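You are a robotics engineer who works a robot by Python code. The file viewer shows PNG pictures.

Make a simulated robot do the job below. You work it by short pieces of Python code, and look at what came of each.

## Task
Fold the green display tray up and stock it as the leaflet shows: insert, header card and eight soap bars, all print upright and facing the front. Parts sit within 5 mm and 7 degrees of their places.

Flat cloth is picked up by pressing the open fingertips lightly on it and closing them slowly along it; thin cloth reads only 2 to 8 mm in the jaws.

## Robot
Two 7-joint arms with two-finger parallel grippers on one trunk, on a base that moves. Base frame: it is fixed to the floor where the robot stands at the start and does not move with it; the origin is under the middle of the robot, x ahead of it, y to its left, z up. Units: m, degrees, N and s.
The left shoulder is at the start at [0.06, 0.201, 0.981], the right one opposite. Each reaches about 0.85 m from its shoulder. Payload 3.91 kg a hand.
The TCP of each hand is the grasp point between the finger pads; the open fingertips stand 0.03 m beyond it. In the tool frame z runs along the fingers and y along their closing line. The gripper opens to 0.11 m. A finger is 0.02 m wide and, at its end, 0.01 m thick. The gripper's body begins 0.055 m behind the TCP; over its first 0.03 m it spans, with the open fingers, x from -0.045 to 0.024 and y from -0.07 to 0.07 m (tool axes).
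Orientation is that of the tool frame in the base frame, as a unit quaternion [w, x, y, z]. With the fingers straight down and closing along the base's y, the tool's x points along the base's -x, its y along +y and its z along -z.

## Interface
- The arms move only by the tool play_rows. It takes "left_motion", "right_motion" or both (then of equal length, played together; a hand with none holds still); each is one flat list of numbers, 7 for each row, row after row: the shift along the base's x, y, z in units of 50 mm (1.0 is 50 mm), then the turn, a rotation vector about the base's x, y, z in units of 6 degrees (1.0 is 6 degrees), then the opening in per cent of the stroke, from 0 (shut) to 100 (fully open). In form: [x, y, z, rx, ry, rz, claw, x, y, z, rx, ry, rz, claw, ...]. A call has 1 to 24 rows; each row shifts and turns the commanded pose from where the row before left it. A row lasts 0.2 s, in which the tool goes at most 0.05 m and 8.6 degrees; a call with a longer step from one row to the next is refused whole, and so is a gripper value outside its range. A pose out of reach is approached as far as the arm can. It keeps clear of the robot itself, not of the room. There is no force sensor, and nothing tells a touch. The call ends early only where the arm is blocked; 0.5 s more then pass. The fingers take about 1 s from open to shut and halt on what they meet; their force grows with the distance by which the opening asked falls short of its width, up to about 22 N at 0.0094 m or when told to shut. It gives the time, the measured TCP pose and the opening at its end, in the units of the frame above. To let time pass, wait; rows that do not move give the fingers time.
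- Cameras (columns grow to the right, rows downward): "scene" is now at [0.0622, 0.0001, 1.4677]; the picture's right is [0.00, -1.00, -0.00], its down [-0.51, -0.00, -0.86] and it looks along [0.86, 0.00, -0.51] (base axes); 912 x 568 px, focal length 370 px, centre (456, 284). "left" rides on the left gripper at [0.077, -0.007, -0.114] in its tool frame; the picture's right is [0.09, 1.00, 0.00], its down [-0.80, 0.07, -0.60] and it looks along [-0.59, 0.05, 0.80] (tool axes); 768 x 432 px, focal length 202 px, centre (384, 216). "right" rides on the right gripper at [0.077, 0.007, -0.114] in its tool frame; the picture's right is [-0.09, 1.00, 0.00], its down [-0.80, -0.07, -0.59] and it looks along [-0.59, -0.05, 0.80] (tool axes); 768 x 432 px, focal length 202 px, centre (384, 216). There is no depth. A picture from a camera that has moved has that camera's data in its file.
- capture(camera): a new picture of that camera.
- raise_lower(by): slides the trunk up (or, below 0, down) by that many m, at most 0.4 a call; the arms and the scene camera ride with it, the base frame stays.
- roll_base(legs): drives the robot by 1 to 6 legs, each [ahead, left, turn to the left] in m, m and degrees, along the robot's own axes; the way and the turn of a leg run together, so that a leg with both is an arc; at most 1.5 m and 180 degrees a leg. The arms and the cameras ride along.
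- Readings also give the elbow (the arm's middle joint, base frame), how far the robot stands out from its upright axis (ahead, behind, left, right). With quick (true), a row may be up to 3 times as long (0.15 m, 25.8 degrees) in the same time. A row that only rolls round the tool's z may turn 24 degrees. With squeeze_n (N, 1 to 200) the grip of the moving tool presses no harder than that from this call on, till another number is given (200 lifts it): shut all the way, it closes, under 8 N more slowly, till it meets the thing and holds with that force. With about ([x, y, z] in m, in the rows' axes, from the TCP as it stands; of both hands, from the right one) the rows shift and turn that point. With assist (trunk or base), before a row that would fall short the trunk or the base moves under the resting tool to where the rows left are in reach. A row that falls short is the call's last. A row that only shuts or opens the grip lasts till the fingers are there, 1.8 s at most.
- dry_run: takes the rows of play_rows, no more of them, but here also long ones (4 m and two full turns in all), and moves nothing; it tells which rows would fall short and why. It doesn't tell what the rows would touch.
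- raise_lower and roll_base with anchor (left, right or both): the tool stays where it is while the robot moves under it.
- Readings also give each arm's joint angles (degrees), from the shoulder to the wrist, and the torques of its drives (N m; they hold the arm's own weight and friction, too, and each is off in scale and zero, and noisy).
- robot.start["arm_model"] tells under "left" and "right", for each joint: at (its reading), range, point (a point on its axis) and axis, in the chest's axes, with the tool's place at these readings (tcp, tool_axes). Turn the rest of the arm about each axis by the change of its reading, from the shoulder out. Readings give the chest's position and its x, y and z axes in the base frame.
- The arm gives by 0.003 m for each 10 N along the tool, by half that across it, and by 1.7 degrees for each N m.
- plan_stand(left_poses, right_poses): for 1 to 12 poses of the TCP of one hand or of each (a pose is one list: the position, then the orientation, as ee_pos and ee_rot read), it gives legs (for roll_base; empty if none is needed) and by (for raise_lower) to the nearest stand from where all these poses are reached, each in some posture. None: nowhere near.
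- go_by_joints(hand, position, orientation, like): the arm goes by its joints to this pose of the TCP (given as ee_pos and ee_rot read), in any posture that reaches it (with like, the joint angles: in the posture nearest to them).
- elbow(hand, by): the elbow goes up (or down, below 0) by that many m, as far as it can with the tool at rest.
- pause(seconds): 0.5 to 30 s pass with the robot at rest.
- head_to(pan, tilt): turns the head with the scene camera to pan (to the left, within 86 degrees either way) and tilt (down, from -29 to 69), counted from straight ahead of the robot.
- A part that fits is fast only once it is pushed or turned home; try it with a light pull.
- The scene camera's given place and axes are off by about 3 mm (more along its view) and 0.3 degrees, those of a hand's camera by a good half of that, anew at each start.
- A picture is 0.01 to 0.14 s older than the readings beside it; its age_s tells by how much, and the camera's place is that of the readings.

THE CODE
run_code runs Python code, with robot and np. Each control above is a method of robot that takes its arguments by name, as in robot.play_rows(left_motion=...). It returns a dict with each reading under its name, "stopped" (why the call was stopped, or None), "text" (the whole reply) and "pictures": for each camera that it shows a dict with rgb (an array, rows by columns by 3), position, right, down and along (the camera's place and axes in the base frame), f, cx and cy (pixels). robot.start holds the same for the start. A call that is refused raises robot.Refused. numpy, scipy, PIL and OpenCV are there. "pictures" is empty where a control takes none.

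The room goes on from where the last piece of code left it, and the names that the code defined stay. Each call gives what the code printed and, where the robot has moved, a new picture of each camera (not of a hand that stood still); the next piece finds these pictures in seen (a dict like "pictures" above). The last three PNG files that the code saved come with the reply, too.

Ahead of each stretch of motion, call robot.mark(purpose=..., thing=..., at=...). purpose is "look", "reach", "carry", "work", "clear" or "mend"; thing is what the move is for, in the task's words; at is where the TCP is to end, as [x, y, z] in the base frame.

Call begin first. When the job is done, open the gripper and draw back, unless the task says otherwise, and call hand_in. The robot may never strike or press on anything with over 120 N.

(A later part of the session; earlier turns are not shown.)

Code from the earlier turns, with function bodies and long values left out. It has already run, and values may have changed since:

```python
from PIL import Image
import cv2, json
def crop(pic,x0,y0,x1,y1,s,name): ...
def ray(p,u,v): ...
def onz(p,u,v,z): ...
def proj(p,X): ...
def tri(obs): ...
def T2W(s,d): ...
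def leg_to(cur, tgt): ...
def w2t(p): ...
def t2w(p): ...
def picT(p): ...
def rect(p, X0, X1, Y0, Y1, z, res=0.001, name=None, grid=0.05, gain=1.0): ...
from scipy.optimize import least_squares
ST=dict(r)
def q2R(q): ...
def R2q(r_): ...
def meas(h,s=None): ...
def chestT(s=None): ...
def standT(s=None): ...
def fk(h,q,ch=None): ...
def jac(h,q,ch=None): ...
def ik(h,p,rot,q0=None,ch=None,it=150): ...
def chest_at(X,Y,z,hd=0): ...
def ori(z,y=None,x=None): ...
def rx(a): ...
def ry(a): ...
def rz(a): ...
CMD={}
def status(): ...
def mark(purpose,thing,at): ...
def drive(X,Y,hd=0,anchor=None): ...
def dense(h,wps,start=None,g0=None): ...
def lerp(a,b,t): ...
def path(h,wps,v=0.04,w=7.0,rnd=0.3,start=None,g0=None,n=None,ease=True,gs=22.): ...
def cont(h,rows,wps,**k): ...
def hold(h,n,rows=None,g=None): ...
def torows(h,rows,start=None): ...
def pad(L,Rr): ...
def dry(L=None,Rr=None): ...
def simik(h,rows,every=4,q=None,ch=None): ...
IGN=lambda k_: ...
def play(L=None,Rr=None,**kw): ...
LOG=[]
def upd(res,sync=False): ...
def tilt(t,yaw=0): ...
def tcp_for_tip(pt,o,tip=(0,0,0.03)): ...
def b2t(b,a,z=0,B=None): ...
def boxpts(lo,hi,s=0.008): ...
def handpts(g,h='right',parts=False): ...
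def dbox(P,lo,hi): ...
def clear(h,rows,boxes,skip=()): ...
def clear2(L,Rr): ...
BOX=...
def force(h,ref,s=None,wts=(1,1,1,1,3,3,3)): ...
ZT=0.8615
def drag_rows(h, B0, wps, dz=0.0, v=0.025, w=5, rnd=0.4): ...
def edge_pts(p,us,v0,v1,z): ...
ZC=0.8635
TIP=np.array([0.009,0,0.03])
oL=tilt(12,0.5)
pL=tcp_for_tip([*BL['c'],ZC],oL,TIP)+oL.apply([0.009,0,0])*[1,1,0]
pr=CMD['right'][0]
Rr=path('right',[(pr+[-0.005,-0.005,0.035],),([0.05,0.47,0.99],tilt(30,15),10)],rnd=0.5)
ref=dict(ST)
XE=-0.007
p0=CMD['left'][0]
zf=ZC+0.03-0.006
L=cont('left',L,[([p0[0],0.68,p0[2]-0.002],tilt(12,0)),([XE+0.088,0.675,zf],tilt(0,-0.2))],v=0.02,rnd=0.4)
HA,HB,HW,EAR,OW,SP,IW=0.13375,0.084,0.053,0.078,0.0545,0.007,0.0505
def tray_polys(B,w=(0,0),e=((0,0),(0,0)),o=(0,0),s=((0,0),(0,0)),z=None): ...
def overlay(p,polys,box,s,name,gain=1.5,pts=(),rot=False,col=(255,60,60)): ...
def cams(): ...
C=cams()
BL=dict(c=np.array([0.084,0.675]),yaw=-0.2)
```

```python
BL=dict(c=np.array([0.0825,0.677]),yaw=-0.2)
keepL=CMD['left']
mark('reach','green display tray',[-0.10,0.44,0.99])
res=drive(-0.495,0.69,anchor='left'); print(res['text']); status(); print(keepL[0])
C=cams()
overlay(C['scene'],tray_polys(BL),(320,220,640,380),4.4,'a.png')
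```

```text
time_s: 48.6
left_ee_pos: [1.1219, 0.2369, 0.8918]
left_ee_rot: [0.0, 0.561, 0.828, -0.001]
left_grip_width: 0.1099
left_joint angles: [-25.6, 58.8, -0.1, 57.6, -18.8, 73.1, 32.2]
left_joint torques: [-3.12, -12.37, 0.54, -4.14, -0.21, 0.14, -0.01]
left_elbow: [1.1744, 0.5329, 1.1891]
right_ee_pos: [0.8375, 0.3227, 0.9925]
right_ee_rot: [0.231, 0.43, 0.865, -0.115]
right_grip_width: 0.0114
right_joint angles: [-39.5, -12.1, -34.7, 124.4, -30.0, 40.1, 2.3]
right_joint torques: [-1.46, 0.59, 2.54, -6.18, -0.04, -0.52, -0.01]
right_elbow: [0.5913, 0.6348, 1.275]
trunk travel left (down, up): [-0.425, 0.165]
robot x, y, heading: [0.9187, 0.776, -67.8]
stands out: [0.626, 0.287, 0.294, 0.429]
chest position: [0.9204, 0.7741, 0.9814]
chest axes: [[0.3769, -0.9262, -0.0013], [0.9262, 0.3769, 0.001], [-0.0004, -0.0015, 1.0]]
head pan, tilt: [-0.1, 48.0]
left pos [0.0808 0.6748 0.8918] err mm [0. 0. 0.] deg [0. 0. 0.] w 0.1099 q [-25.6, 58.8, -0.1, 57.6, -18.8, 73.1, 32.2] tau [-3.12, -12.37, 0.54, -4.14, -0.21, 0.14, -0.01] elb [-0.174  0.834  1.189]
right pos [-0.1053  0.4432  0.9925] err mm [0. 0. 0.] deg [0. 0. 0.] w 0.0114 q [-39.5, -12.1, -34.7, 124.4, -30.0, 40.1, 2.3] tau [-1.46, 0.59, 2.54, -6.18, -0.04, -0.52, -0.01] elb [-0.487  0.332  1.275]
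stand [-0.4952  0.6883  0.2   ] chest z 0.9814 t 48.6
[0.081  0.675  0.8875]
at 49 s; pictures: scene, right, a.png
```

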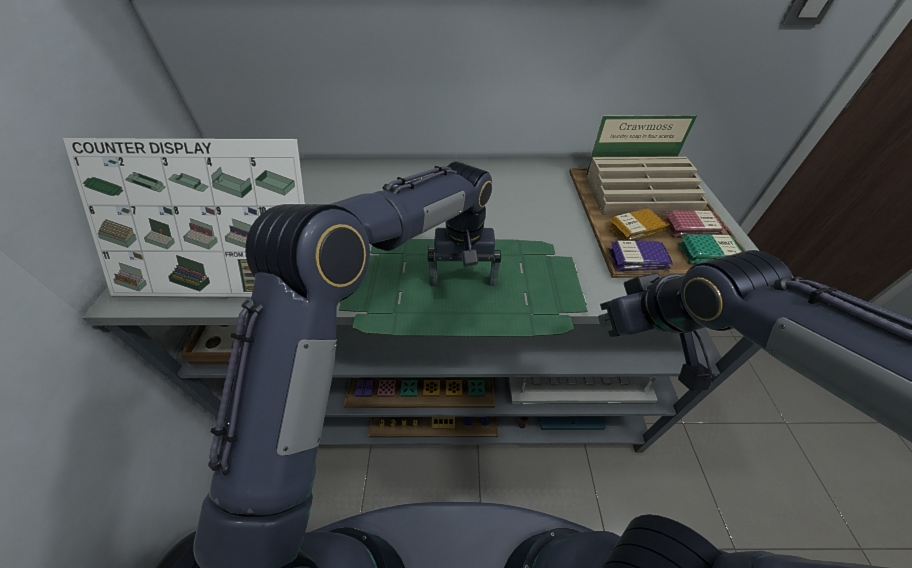

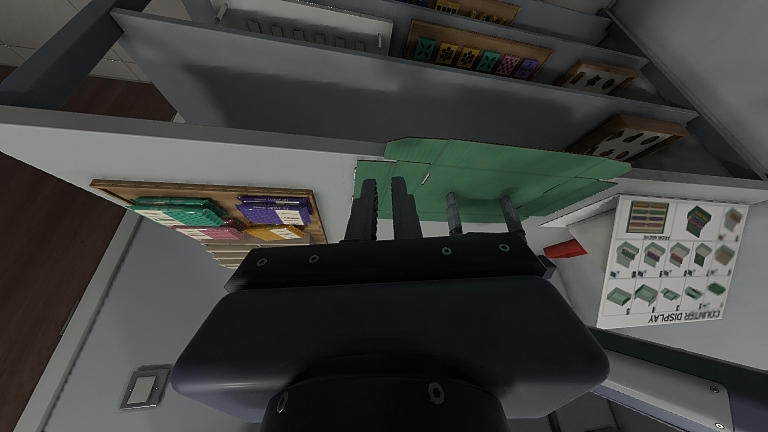

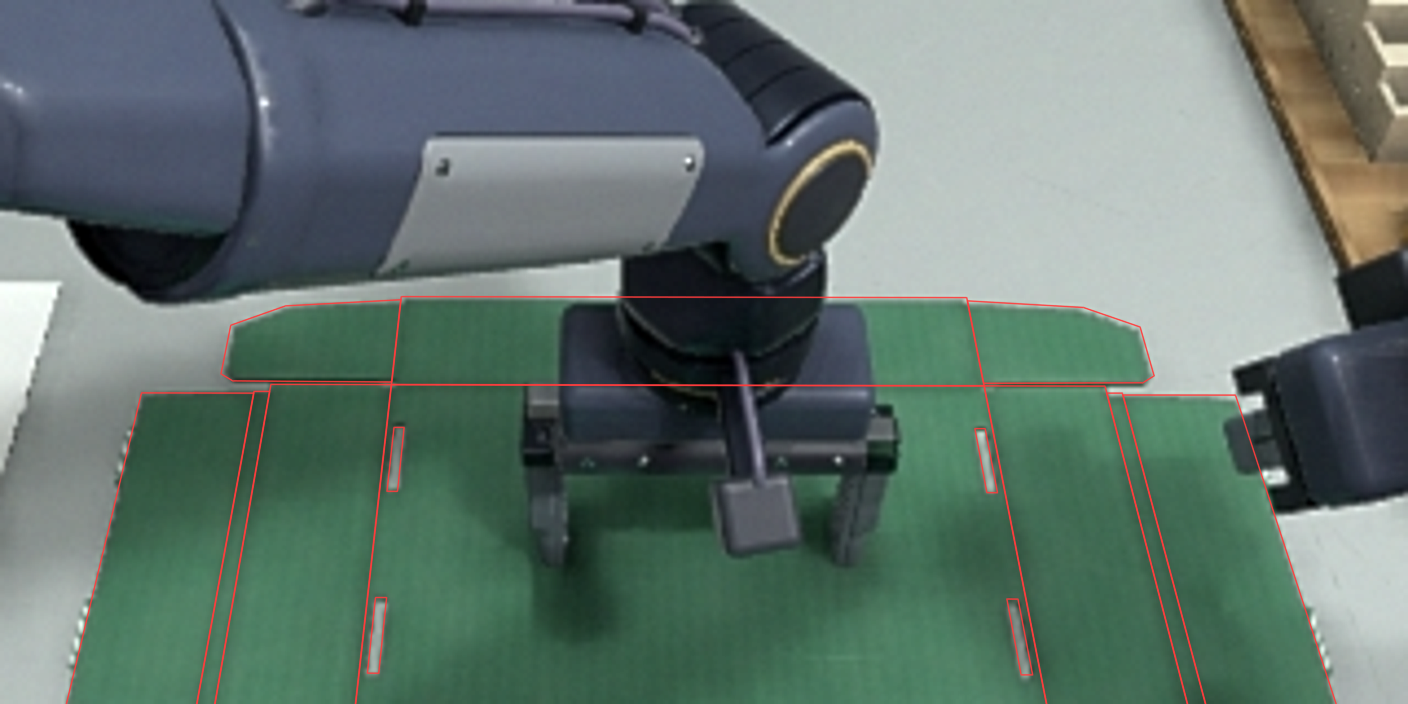

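```python
CMD['left']=keepL
def snap(*names):
    out={}
    for k in names or ('scene','left','right'):
        out[k]=picT(robot.capture(camera=k)['pictures'][k])
    return out
o_f=tilt(45,12); U=np.array([-0.008,0,0.03])
def arcU(psi,r,Y,hx,hz=ZC-0.0008,o=None):
    o=o or o_f; t=np.radians(psi)
    return (tcp_for_tip([hx-r*np.cos(t),Y,hz+r*np.sin(t)],o,U),o,0)
hx=BL['c'][0]-HB; Yf=0.60
p_pre=tcp_for_tip([-0.075,Yf-0.01,0.842],o_f,U); p_in=tcp_for_tip([-0.036,Yf,0.830],o_f,U)
Rr=path('right',[(p_pre+[-0.01,-0.01,0.01],o_f,0),(p_in+[-0.02,0,-0.004],),(p_in,)],rnd=0.4)
R_arc=path('right',[arcU(a,0.040,Yf,hx) for a in (-20,0,20,40,60,80,90,103)],start=Rr[-1][:2],g0=0,v=0.011,rnd=0.3)
dry(Rr=Rr+R_arc); simik('right',Rr+R_arc); clear2(None,Rr+R_arc)
BOX['flap']=((hx-HW,0.46,ZT),(hx,0.89,ZC))
clear('right',Rr,BOX); clear('right',R_arc,{'table':BOX['table']})
```

```text
dry 19 rows: every row is in reach
0 [-0.1059  0.4558  0.9806] [-39. -10. -34. 127. -32.  35.   6.] err 0.0 0.0 elb [-0.48   0.338  1.281]
4 [-0.1104  0.556   0.8851] [ -34.   15.  -20.  145. -143.   21.  137.] err 0.0 0.0 elb [-0.363  0.421  1.305]
8 [-0.0631  0.5944  0.8507] [ -31.   31.  -14.  137. -152.   30.  152.] err 0.0 0.0 elb [-0.283  0.473  1.284]
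12 [-0.065   0.5944  0.8919] [ -43.   23.  -24.  136. -140.   21.  142.] err 0.0 0.0 elb [-0.335  0.467  1.304]
16 [-0.0344  0.5944  0.9176] [ -50.   23.  -34.  129. -130.   12.  131.] err 0.0 0.0 elb [-0.348  0.478  1.308]
18 [-0.0188  0.5944  0.9172] [ -48.   25.  -33.  126. -131.   10.  131.] err 0.0 0.0 elb [-0.338  0.483  1.306]
hand-hand (0.019, 18, array([ 0.102, -0.022, -0.108]), array([-0.045,  0.054, -0.055]))
{('table', 'fing'): (0.0275, 7), ('flap', 'fing'): (0.0048, 7), ('flap', 'body'): (0.037, 7)}
{('table', 'fing'): (0.0284, 0)}
at 49 s; pictures: scene
```

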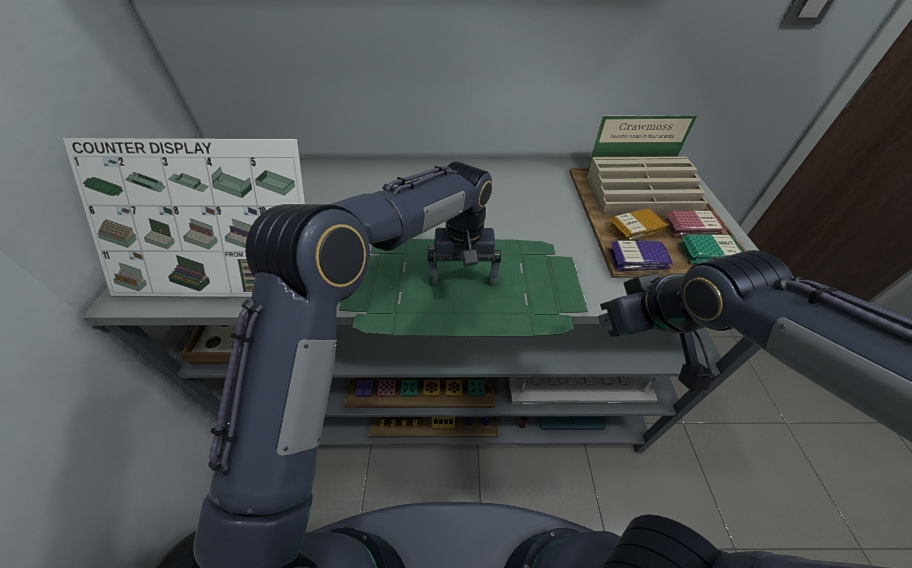

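```python
def fold_rows(o,Yf,hx,end=103,start=None):
    p_pre=tcp_for_tip([-0.078,Yf-0.01,0.845],o,U); p_in=tcp_for_tip([-0.036,Yf,0.830],o,U)
    A=path('right',[(p_pre+[-0.008,-0.01,0.01],o,0),(p_in+[-0.02,0,-0.004],),(p_in,)],rnd=0.4,start=start)
    angs=[a for a in (-20,0,20,40,60,80,95,110,125) if a<end-5]+[end]
    B=path('right',[arcU(a,0.040,Yf,hx,o=o) for a in angs],start=A[-1][:2],g0=0,v=0.010,rnd=0.3)
    return A,B
for t,yw in ((45,-10),(45,0),(40,-15),(55,0)):
    A,B=fold_rows(tilt(t,yw),0.565,hx); print(t,yw); simik('right',A+B,3); clear2(None,A+B)
```

```text
45 -10
0 [-0.1061  0.4554  0.9785] [-38. -10. -32. 128. -35.  34.  12.] err 0.0 0.0 elb [-0.48   0.34   1.282]
3 [-0.1111  0.5287  0.8946] [ -35.   13.  -15.  144. -111.   32.  123.] err 0.0 0.0 elb [-0.369  0.417  1.306]
6 [-0.0625  0.5697  0.8456] [ -35.   35.  -12.  135. -122.   40.  147.] err 0.0 0.0 elb [-0.274  0.498  1.279]
9 [-0.0663  0.5697  0.869 ] [ -38.   30.  -13.  135. -115.   38.  140.] err 0.0 0.0 elb [-0.3    0.486  1.292]
12 [-0.0629  0.5697  0.8965] [ -41.   25.  -14.  133. -105.   36.  129.] err 0.0 0.0 elb [-0.325  0.47   1.301]
15 [-0.0422  0.5697  0.915 ] [-40.  24. -15. 129. -98.  34. 119.] err 0.0 0.0 elb [-0.331  0.464  1.303]
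18 [-0.019   0.5697  0.9172] [-39.  25. -16. 125. -97.  33. 116.] err 0.0 0.0 elb [-0.321  0.469  1.299]
hand-hand (0.0125, 18, array([ 0.102, -0.022, -0.108]), array([-0.045,  0.07 , -0.07 ]))
45 0
0 [-0.1062  0.4551  0.9783] [-38. -10. -33. 128. -34.  34.   9.] err 0.0 0.0 elb [-0.48   0.339  1.281]
3 [-0.1115  0.5263  0.893 ] [ -33.   11.  -19.  145. -124.   25.  125.] err 0.0 0.0 elb [-0.379  0.408  1.305]
6 [-0.0629  0.565   0.8456] [ -31.   32.  -14.  137. -140.   35.  151.] err 0.0 0.0 elb [-0.279  0.478  1.282]
9 [-0.0667  0.565   0.869 ] [ -36.   27.  -17.  137. -133.   31.  144.] err 0.0 0.0 elb [-0.309  0.47   1.295]
12 [-0.0633  0.565   0.8965] [ -42.   22.  -22.  136. -121.   27.  132.] err 0.0 0.0 elb [-0.339  0.46   1.305]
15 [-0.0426  0.565   0.915 ] [ -44.   21.  -26.  131. -111.   23.  120.] err 0.0 0.0 elb [-0.347  0.46   1.307]
18 [-0.0194  0.565   0.9172] [ -43.   23.  -27.  127. -109.   20.  117.] err 0.0 0.0 elb [-0.336  0.468  1.304]
hand-hand (0.0206, 18, array([ 0.102, -0.022, -0.108]), array([-0.045,  0.07 , -0.055]))
40 -15
0 [-0.1058  0.4536  0.981 ] [-38. -10. -32. 127. -34.  36.  10.] err 0.0 0.0 elb [-0.479  0.34   1.282]
3 [-0.1088  0.5159  0.9123] [-35.   7. -17. 139. -86.  28.  94.] err 0.0 0.0 elb [-0.398  0.397  1.305]
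6 [-0.0776  0.5711  0.8452] [ -39.   34.  -14.  133. -107.   36.  140.] err 0.0 0.0 elb [-0.287  0.504  1.286]
9 [-0.0628  0.5716  0.8619] [ -40.   32.  -15.  131. -101.   35.  131.] err 0.0 0.0 elb [-0.297  0.496  1.291]
12 [-0.0644  0.5716  0.89  ] [-41.  26. -15. 130. -91.  36. 120.] err 0.0 0.0 elb [-0.321  0.477  1.3  ]
15 [-0.0487  0.5716  0.913 ] [-41.  24. -14. 126. -83.  37. 110.] err 0.0 0.0 elb [-0.33   0.466  1.302]
18 [-0.0217  0.5716  0.9202] [-39.  25. -14. 121. -80.  36. 104.] err 0.0 0.0 elb [-0.32   0.469  1.299]
19 [-0.017   0.5716  0.9195] [-38.  26. -14. 120. -80.  35. 103.] err 0.0 0.0 elb [-0.317  0.47   1.298]
hand-hand (0.008, 19, array([ 0.102, -0.022, -0.122]), array([-0.037,  0.07 , -0.085]))
55 0
0 [-0.1065  0.4549  0.9779] [-38. -11. -33. 129. -35.  33.  10.] err 0.0 0.0 elb [-0.483  0.338  1.28 ]
3 [-0.1132  0.525   0.8906] [ -40.   16.  -28.  150. -150.   34.  152.] err 0.0 0.0 elb [-0.363  0.432  1.307]
6 [-0.0652  0.565   0.8407] [ -35.   41.  -19.  141. -154.   52.  169.] err 0.0 0.0 elb [-0.255  0.52   1.266]
9 [-0.069   0.565   0.8641] [ -42.   35.  -25.  142. -151.   46.  168.] err 0.0 0.0 elb [-0.289  0.517  1.286]
12 [-0.0656  0.565   0.8916] [ -51.   30.  -32.  141. -148.   38.  164.] err 0.0 0.0 elb [-0.328  0.511  1.302]
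15 [-0.0449  0.565   0.9101] [ -55.   28.  -38.  137. -146.   32.  160.] err 0.0 0.0 elb [-0.342  0.507  1.306]
18 [-0.0217  0.565   0.9123] [ -52.   30.  -37.  133. -147.   29.  159.] err 0.0 0.0 elb [-0.331  0.512  1.303]
hand-hand (0.0308, 18, array([ 0.102, -0.022, -0.108]), array([-0.045,  0.07 , -0.055]))
at 49 s; pictures: none, as the robot has not moved
```

```python
o_f=tilt(45,0); Yf=0.565
A,B=fold_rows(o_f,Yf,hx)
A=path('right',[(tcp_for_tip([-0.086,Yf-0.02,0.855],o_f,U),o_f,0),(A[-1][0]+[-0.02,0,-0.004],),(A[-1][0],)],rnd=0.4,v=0.03)
clear('right',A,BOX)
mark('reach','green display tray',A[-1][0])
play(Rr=A); status()
```

```text
{('table', 'fing'): (0.0296, 8), ('flap', 'fing'): (0.0086, 8)}
left pos [0.0801 0.6746 0.894 ] err mm [-0.9 -0.4  6.5] deg [0.1 0.1 0.2] w 0.11 q [-25.7, 58.7, -0.2, 57.8, -18.7, 73.2, 32.4] tau [-5.0, -16.33, 1.8, -5.69, 0.0, 0.02, -0.04] elb [-0.174  0.835  1.188]
right pos [-0.0643  0.5654  0.8453] err mm [-1.4  0.4 -0.3] deg [-0.  0. -0.] w 0.0 q [-25.4, 31.4, -7.9, 137.8, -137.5, 37.4, 146.8] tau [-3.05, -7.56, 1.39, -2.51, -0.38, 0.71, 0.04] elb [-0.274  0.463  1.278]
stand [-0.4951  0.6884  0.3   ] chest z 0.9805 t 51.6
at 52 s; pictures: scene, right
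```

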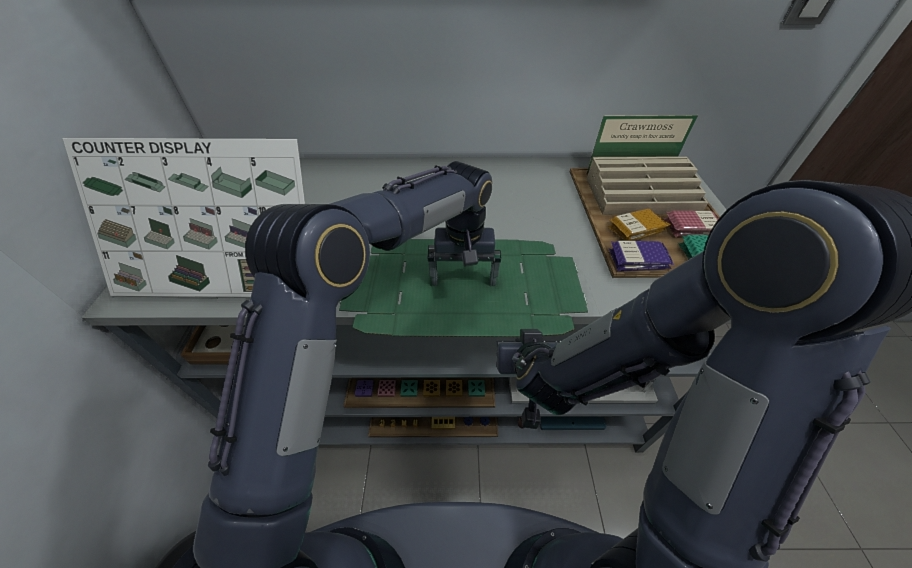

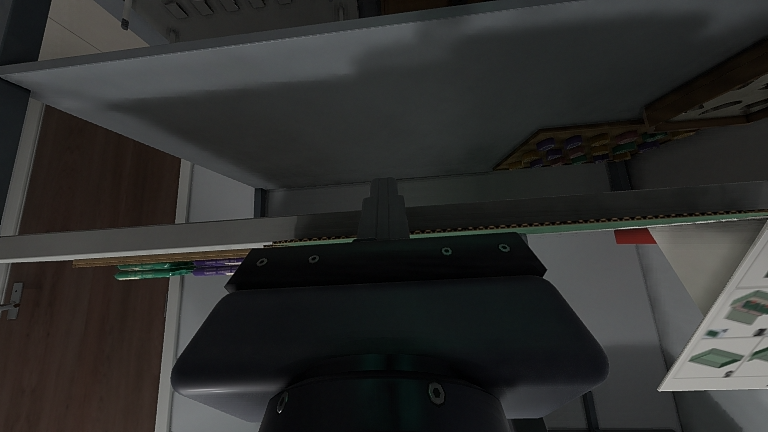

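```python
FREE=[('left',[-26.1,12.9,-3.4,82.8,-17.7,92.1,23.3],[-2.3,-6.7,2.2,-6.1,0,0.04,-0.03]),
('right',[-5.8,8.3,10.8,97.3,-21.0,81.1,21.1],[-2.88,-7.05,2.27,-6.3,0,0.02,0]),
('left',[-23.4,-12.2,-5.0,96.0,-20.5,102.1,15.2],[-0.17,-0.45,2.4,-5.7,0,0.02,-0.04]),
('right',[10.0,31.8,-4.9,88.1,43.1,91.1,85.7],[-4.92,-12.92,2.27,-5.01,0.82,0.64,0.0]),
('right',[-31.1,77.2,-11.2,28.5,-12.3,48.4,9.1],[-6.22,-19.52,0.49,-7.24,-0.11,-0.55,-0.05]),
('left',[-22.7,60.2,-0.8,51.0,-24.5,66.8,30.0],[-5.7,-17.42,1.72,-5.83,-0.1,-0.18,-0.05]),
('right',[-39.4,-12.2,-34.5,124.4,-30.1,40.2,2.5],[-1.5,0.9,2.57,-6.05,-0.08,-0.57,0.01]),
('right',[-25.4,31.4,-7.9,137.8,-137.5,37.4,146.8],[-3.05,-7.56,1.39,-2.51,-0.38,0.71,0.04])]
CH0=(np.zeros(3),np.eye(3))
def greg(h,q):
    P,A,pts,axs=fk(h,q,CH0); g=np.array([0,0,9.81])
    def col(X,n): 
        c=np.zeros(7); c[:n]=np.einsum('ij,ij->i',np.cross(axs[:n],X-pts[:n]),np.tile(g,(n,1))); return c
    cols=[col(pts[3],3),col(pts[5],5),col(P,7),col(P+A[:,0],7)-col(P,7)]
    return np.array(cols).T
def gfit():
    global GW,GOFF
    M=np.vstack([greg(h,q) for h,q,t in FREE]); y=np.concatenate([t for h,q,t in FREE]); W=np.tile([1,1,1,1,3,3,3],len(FREE))
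    GW=np.linalg.lstsq(M*W[:,None],y*W,rcond=None)[0]; print(GW); print((y-M@GW).reshape(-1,7).round(2))
gfit()
def fext(h,s=None,tip=(0,0,0.03)):
    s=s or ST; q=s[h+'_joint angles']; dt=np.array(s[h+'_joint torques'])-greg(h,q)@GW
    P,A,pts,axs=fk(h,q,chestT(s)); J=np.cross(axs,P+A@np.array(tip)-pts); W=np.array([1,1,1,1,3,3,3.])
    return (-np.linalg.lstsq(J*W[:,None],dt*W,rcond=None)[0]).round(1)
for s in LOG: print(s['time_s'],fext('left',s),fext('right',s), fk('left',s['left_joint angles'],chestT(s))[0],meas('left',s)[0])
```

```text
[2.4481 1.5262 0.5489 0.0039]
[[ 0.71  0.21  0.3  -0.08 -0.02  0.01 -0.03]
 [-0.15  0.12  0.05 -0.47 -0.01 -0.01 -0.  ]
 [ 0.87  0.34  0.25  0.08 -0.01 -0.02 -0.04]
 [-0.5  -0.15 -0.02 -0.46 -0.02  0.03  0.02]
 [ 0.15  0.24  0.17 -0.35 -0.03  0.06 -0.05]
 [ 0.36 -0.16  0.24  0.23 -0.01 -0.01 -0.05]
 [-0.2   0.41 -0.01 -0.34 -0.06 -0.05  0.01]
 [ 0.07  0.53  0.24  0.04 -0.13  0.08  0.04]]
24.6 [-0.2 -0.2  0.8] [-0.1 -0.7  0.1] [-0.0523  0.9791  1.1416] [-0.0506  0.9817  1.1411]
27.7 [-0.1 -0.2  1.1] [-0.2 -0.  -0.9] [-0.0523  0.9796  1.1417] [-0.0504  0.9821  1.1412]
31.1 [-0.3 -0.1  1.5] [-0.   0.1  0.1] [-0.0522  0.9794  1.1418] [-0.0505  0.9821  1.1413]
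32.2 [-0.4 -0.   2.3] [1.4 0.  2.5] [-0.0524  0.9793  1.142 ] [-0.0506  0.9821  1.1414]
36.1 [-0.4 -0.3  1.1] [3.6 0.8 3.6] [-0.0521  0.9807  1.1413] [-0.0503  0.9817  1.1413]
40.4 [-0.  -0.1  0.1] [-1.7 -0.1  1.4] [0.3019 0.7311 0.9079] [0.3042 0.7297 0.9073]
41.3 [ 0.3 -0.4  4.3] [-1.8 -0.3  1.6] [0.3024 0.7313 0.8946] [0.305  0.7295 0.894 ]
44.8 [1.5 0.5 9.7] [ 0.1  0.3 -0.6] [0.08   0.6745 0.8947] [0.0809 0.6739 0.8937]
48.6 [-0.6 -1.3  8.1] [-0.   0.2 -0.5] [0.0798 0.6738 0.895 ] [0.0808 0.6748 0.8918]
51.6 [-0.2 -0.2  0.7] [-1.  -0.4  0.9] [0.0798 0.6764 0.8938] [0.0801 0.6746 0.894 ]
at 52 s; pictures: none, as the robot has not moved
```

```python
CMD['left']=(np.array([0.081,0.675,0.8937]),keepL[1])
L=path('left',[(keepL[0],)],n=2)
B=path('right',[arcU(a,0.040,Yf,hx,o=o_f) for a in (-20,0,20,40,60,80,92,105)],v=0.009,rnd=0.3)
B=hold('right',1)+B
mark('work','green display tray',B[-1][0])
play(L,B); status(); print(fext('left'),fext('right'))
```

```text
left pos [0.084  0.6748 0.8929] err mm [ 3.  -0.2  5.4] deg [-0.1 -0.5  0.6] w 0.1097 q [-25.7, 59.0, -0.3, 57.3, -18.9, 72.9, 32.6] tau [-4.12, -9.56, 2.23, -0.69, 0.79, 0.66, -0.21] elb [-0.173  0.831  1.187]
right pos [-0.0224  0.5652  0.9164] err mm [-4.4  0.2 -0.5] deg [-0.1  0.4 -0. ] w 0.0 q [-34.8, 21.6, -16.5, 127.4, -106.8, 24.3, 113.2] tau [-3.4, -7.48, 1.67, -8.12, -0.92, 0.52, 0.04] elb [-0.331  0.449  1.302]
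stand [-0.4951  0.6884  0.2   ] chest z 0.9814 t 54.7
[ 4.   1.2 12.4] [-8.8 -1.9 -0. ]
at 55 s; pictures: scene, right
```

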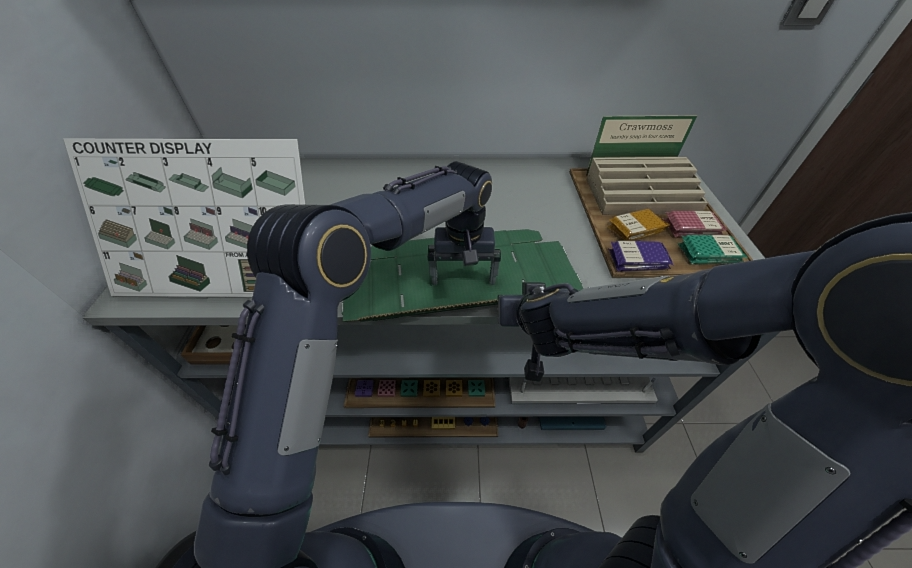

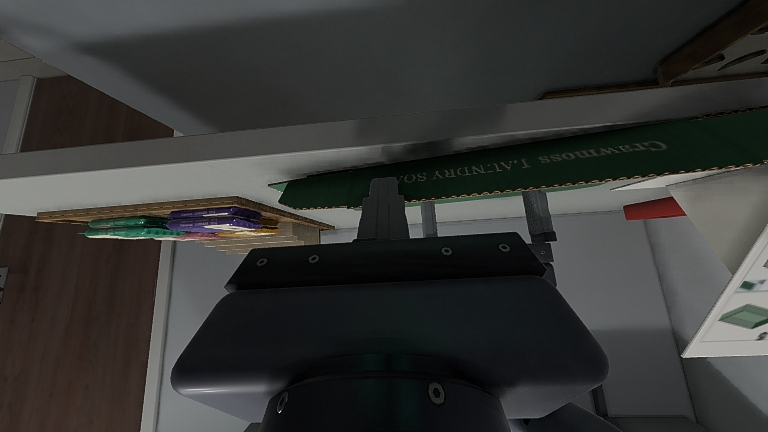

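```python
C=snap()
def fit_tray(obs,x0,build,verbose=True):
    # obs: (pic, poly name, vertex index, u, v)
    def f(x):
        P=build(x); return np.concatenate([proj(p,P[nm][i])-[u,v] for p,nm,i,u,v in obs])
    s=least_squares(f,x0,x_scale='jac')
    if verbose: print(s.x, np.round(s.fun.reshape(-1,2),1).tolist())
    return s.x
B1=dict(c=np.array([0.097,0.677]),yaw=7)
overlay(C['scene'],tray_polys(B1,w=(55,0)),(320,210,620,340),4.6,'a.png')
overlay(C['left'],tray_polys(B1,w=(55,0)),(0,0,768,300),1.8,'b.png',rot=True)
overlay(C['right'],tray_polys(B1,w=(55,0)),(250,80,768,260),2.7,'c.png',rot=True,gain=2.5)
```

```text
at 55 s; pictures: a.png, b.png, c.png
```

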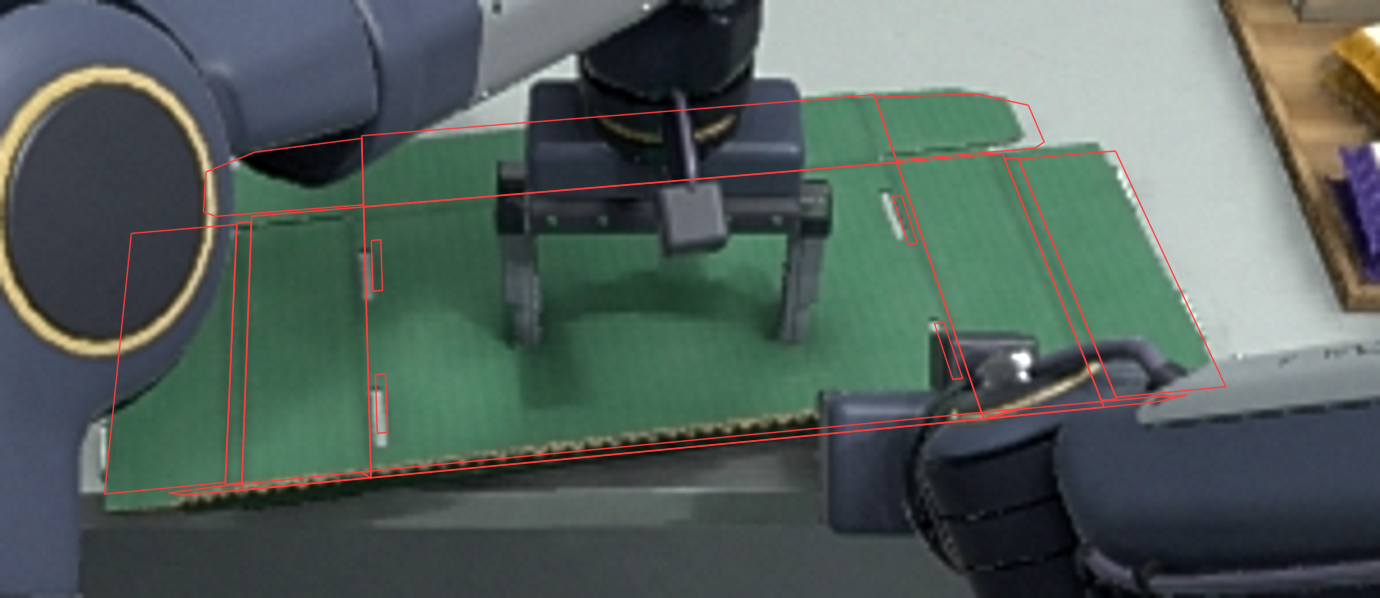

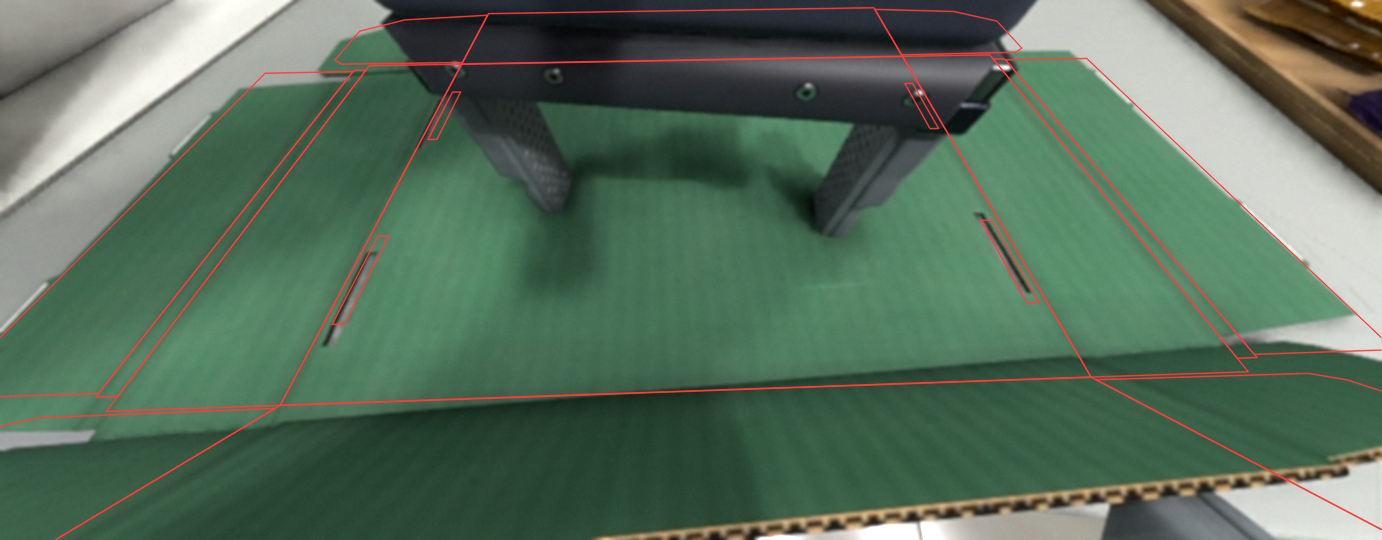

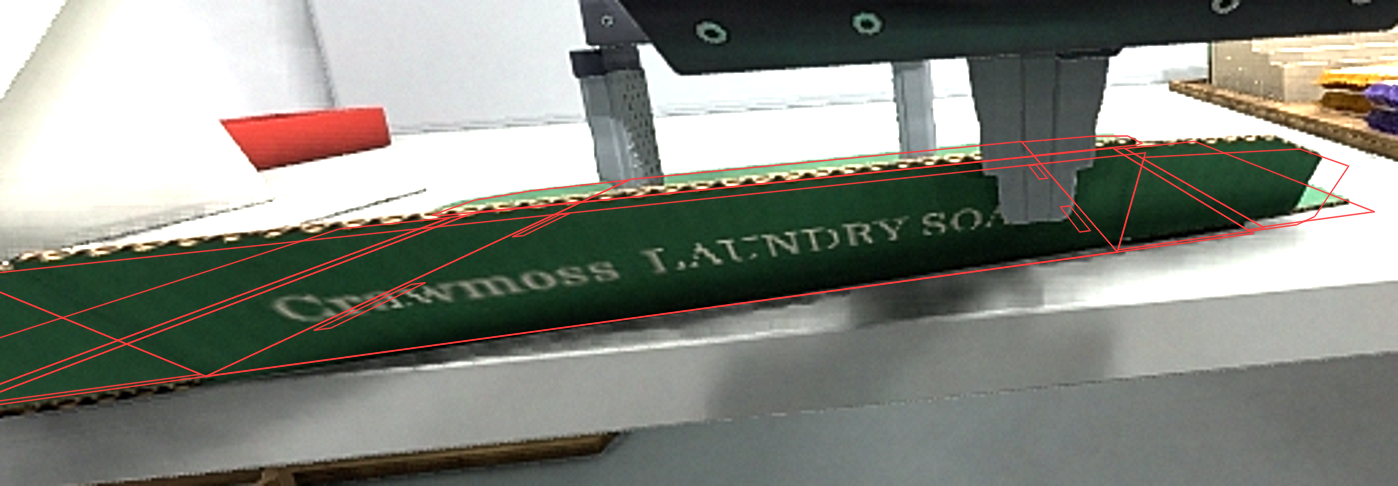

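```python
def pose_from(pairs,z=ZC):
    # pairs: (pic,u,v,(b,a))
    W=np.array([onz(p,u,v,z)[:2] for p,u,v,_ in pairs]); M=np.array([m for *_,m in pairs],float)
    Wc,Mc=W-W.mean(0),M-M.mean(0)
    th=np.arctan2((Mc[:,0]*Wc[:,1]-Mc[:,1]*Wc[:,0]).sum(),(Mc*Wc).sum())
    Rm=np.array([[np.cos(th),-np.sin(th)],[np.sin(th),np.cos(th)]]); c=W.mean(0)-Rm@M.mean(0)
    print('res mm',((M@Rm.T+c-W)*1000).round(1).tolist())
    return dict(c=c,yaw=np.degrees(th))
f=lambda x,y:(768-x/1.8,300-y/1.8)
BL=pose_from([(C['left'],*f(373,253),(-0.026,0.1283)),(C['left'],*f(329,345),(-0.060,0.1283)),(C['left'],*f(980,213),(-0.026,-0.1283)),(C['left'],*f(1026,292),(-0.060,-0.1283))]); print(BL)
g=lambda x,y:(320+x/4.6,210+y/4.6)
print(pose_from([(C['scene'],*g(380,418),(-0.043,0.1283)),(C['scene'],*g(367,275),(0.043,0.1283)),(C['scene'],*g(893,215),(0.043,-0.1283))]))
for w in (62,66): overlay(C['left'],tray_polys(BL,w=(w,0)),(0,0,768,300),1.8,'b%d.png'%w,rot=True)
overlay(C['right'],tray_polys(BL,w=(64,0)),(250,80,768,260),2.7,'c.png',rot=True,gain=2.5)
```

```text
res mm [[0.2, 0.3], [-0.2, -0.0], [0.1, 0.3], [-0.2, -0.6]]
{'c': array([0.0951, 0.6791]), 'yaw': np.float64(9.391924820609702)}
res mm [[1.2, 0.3], [-1.3, -0.2], [0.1, -0.1]]
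{'c': array([0.0949, 0.6797]), 'yaw': np.float64(9.511168359962557)}
at 55 s; pictures: b62.png, b66.png, c.png
```

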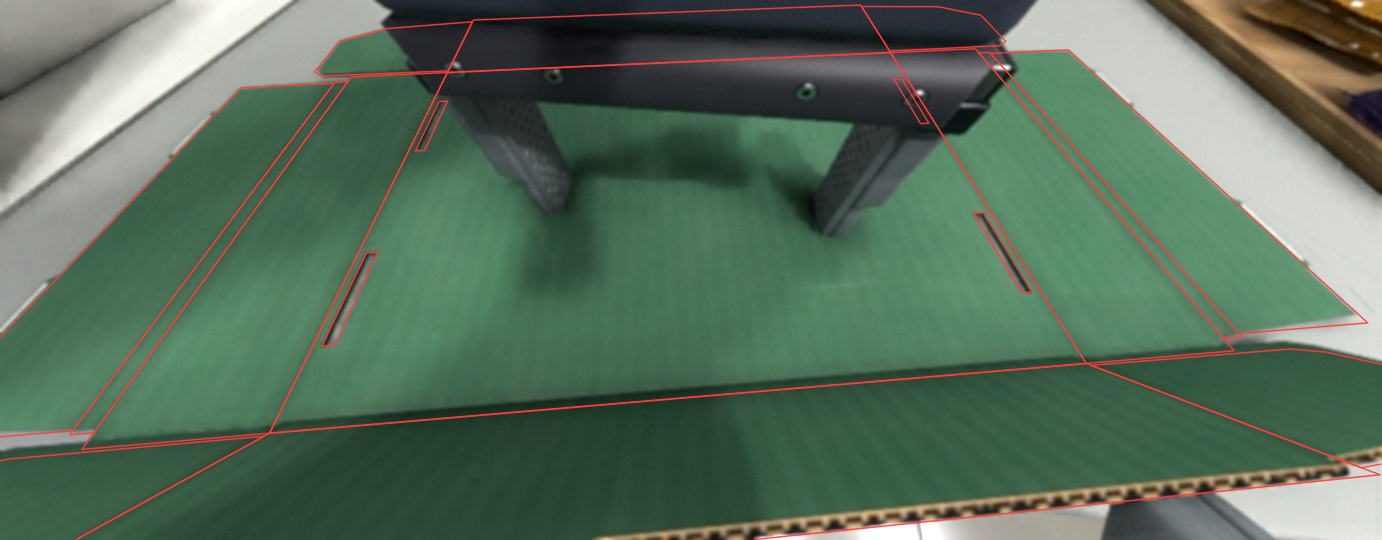

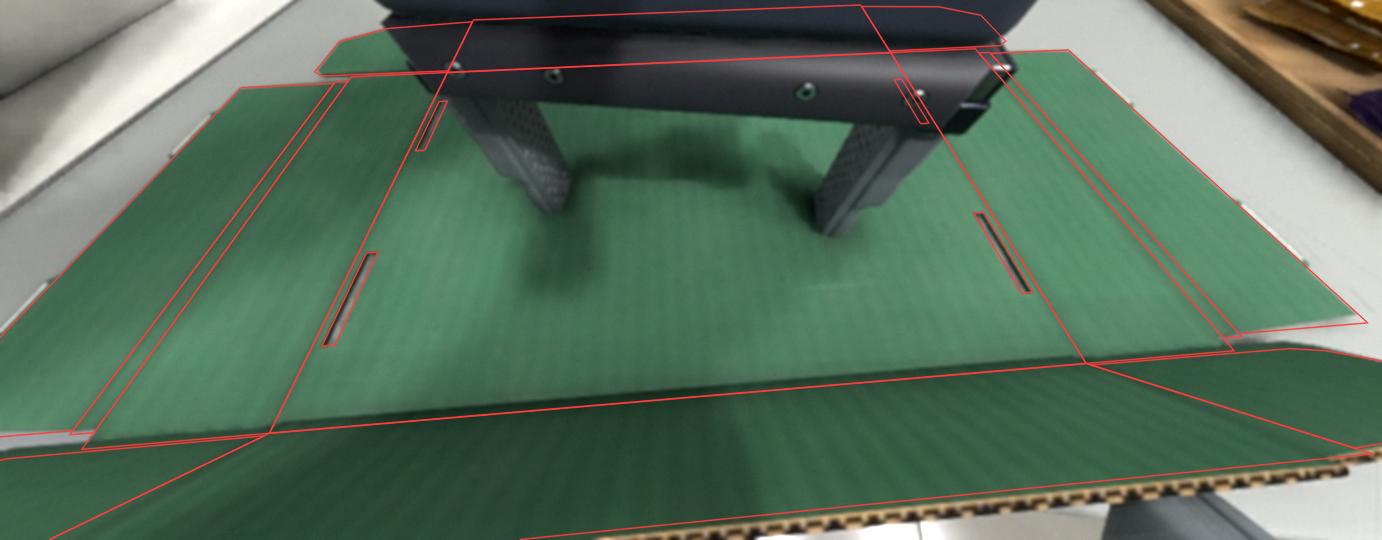

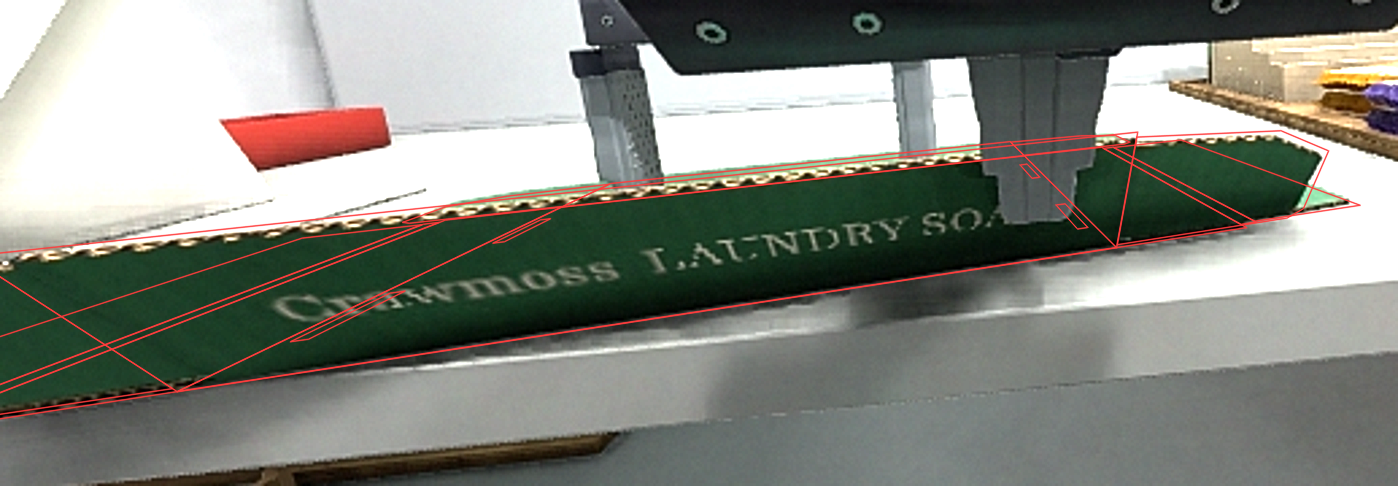

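```python
BL=dict(c=np.array([0.095,0.6793]),yaw=9.4)
def wallU(psi,r,a,o,B=None,sb=-1,U_=None,g=0):
    t=np.radians(psi); pt=b2t(sb*(HB+r*np.cos(t)),a,0.0012+r*np.sin(t),B)
    return (tcp_for_tip(pt,o,U if U_ is None else U_),o,g)
o_f=tilt(45,5)
Rr=path('right',[wallU(40,0.044,-0.095,o_f),wallU(15,0.044,-0.095,o_f)],v=0.012)
L=path('left',[(CMD['left'][0]-[0,0,0.005],)],n=len(Rr))
mark('mend','green display tray',Rr[-1][0])
play(L,Rr); status(); print(fext('left'),fext('right'))
C=snap()
overlay(C['left'],tray_polys(BL,w=(35,0)),(0,0,768,300),1.8,'b.png',rot=True)
overlay(C['right'],tray_polys(BL,w=(35,0)),(250,100,768,280),2.7,'c.png',rot=True,gain=2.5)
overlay(C['scene'],tray_polys(BL,w=(35,0)),(320,210,620,340),4.6,'a.png')
```

```text
left pos [0.084  0.6748 0.8928] err mm [ 3.  -0.2 10.3] deg [-0.1 -0.5  0.6] w 0.1097 q [-25.7, 59.1, -0.3, 57.2, -18.9, 72.9, 32.6] tau [-2.73, -5.04, 1.32, 0.47, 0.62, 0.15, -0.23] elb [-0.173  0.831  1.187]
right pos [-0.0425  0.5632  0.889 ] err mm [-1.4  0.7 -0.6] deg [-0.1 -0.1  0. ] w 0.0 q [-26.6, 22.6, -10.7, 133.3, -129.1, 25.5, 129.6] tau [-2.99, -7.35, 1.02, -4.49, -0.17, 0.39, -0.06] elb [-0.318  0.437  1.295]
stand [-0.495   0.6885  0.3   ] chest z 0.9815 t 56.3
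[ 1.5  1.9 21. ] [-1.1 -0.3  0.5]
at 56 s; pictures: scene, right, b.png, c.png, a.png
```

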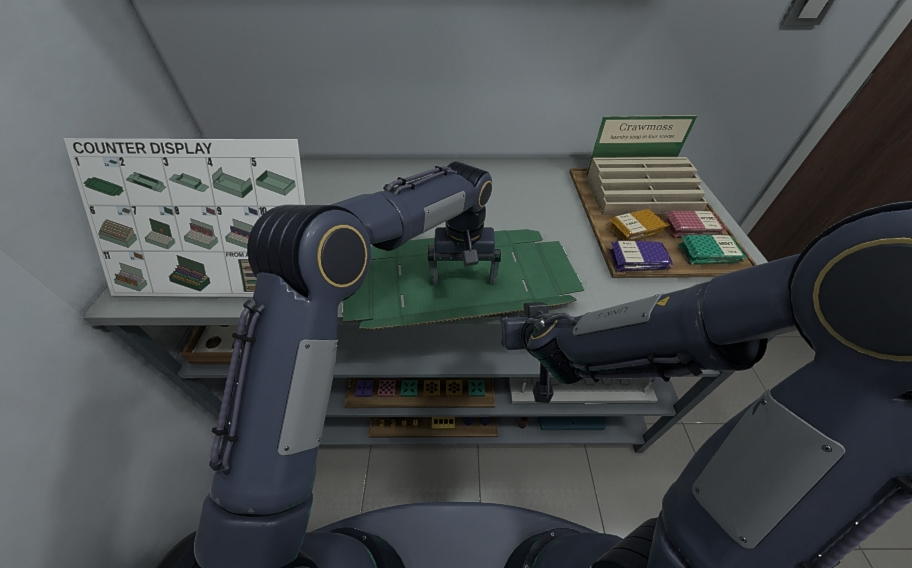

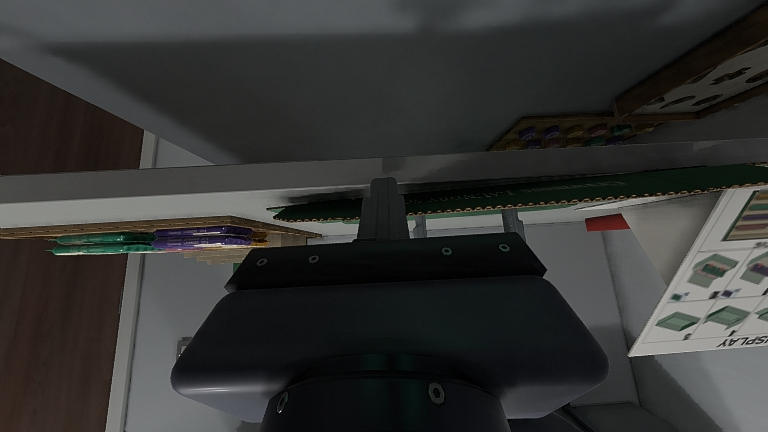

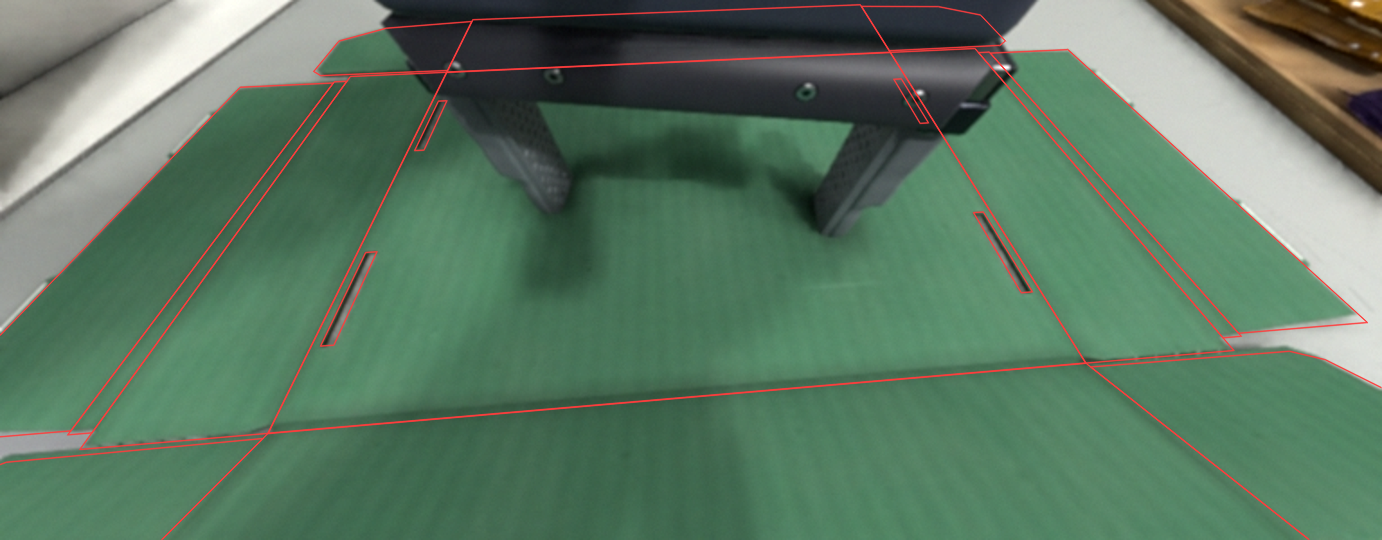

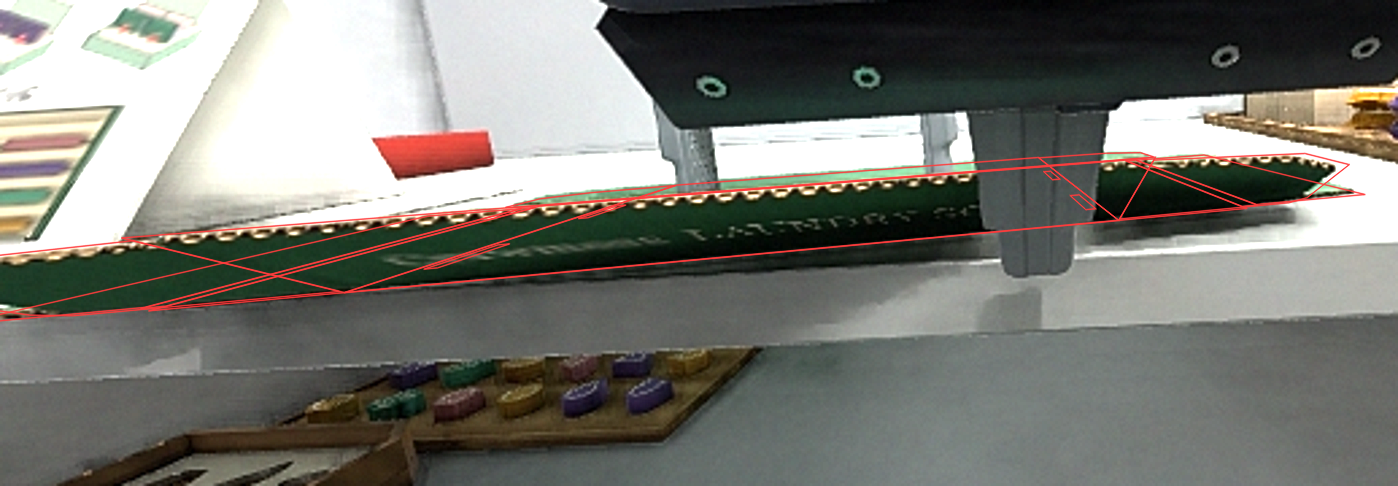

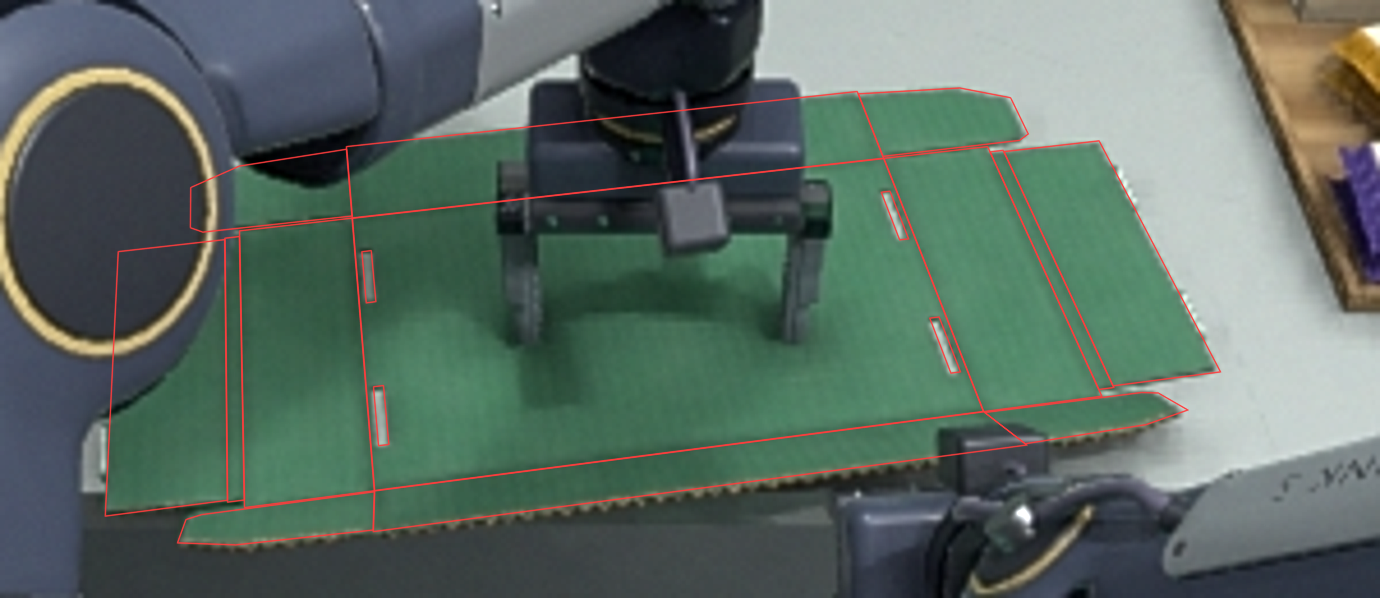

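```python
Rr=path('right',[wallU(a,0.044,-0.10,o_f) for a in (35,50,65,80,95,110,126)],v=0.009)
clear2(None,Rr)
mark('work','green display tray',Rr[-1][0])
play(Rr=Rr); status(); print(fext('left'),fext('right'))
C=snap()
overlay(C['left'],tray_polys(BL,w=(118,0)),(0,0,768,300),1.8,'b.png',rot=True)
overlay(C['right'],tray_polys(BL,w=(118,0)),(250,80,768,260),2.7,'c.png',rot=True,gain=2.5)
overlay(C['scene'],tray_polys(BL,w=(118,0)),(320,210,620,340),4.6,'a.png')
```

```text
hand-hand (0.0158, 10, array([ 0.073, -0.022, -0.108]), array([-0.045,  0.07 , -0.062]))
left pos [0.0839 0.6747 0.8928] err mm [ 2.9 -0.3 10.3] deg [ 0.  -0.7  0.6] w 0.1097 q [-25.7, 59.0, -0.4, 57.4, -18.9, 72.7, 32.6] tau [-3.06, -5.48, 1.54, 1.19, 0.8, 0.71, -0.19] elb [-0.173  0.831  1.187]
right pos [0.024  0.569  0.9163] err mm [-3.2  0.2  2.4] deg [-0.  -0.2  0.2] w 0.0 q [-31.9, 26.4, -19.2, 119.4, -111.2, 15.8, 110.8] tau [-3.56, -6.94, 0.89, -6.59, -0.25, 0.28, -0.04] elb [-0.306  0.462  1.293]
stand [-0.4951  0.6884  0.2   ] chest z 0.9806 t 58.9
[ 4.   1.2 19.7] [-8.4 -1.9  4.7]
at 59 s; pictures: scene, right, b.png, c.png, a.png
```

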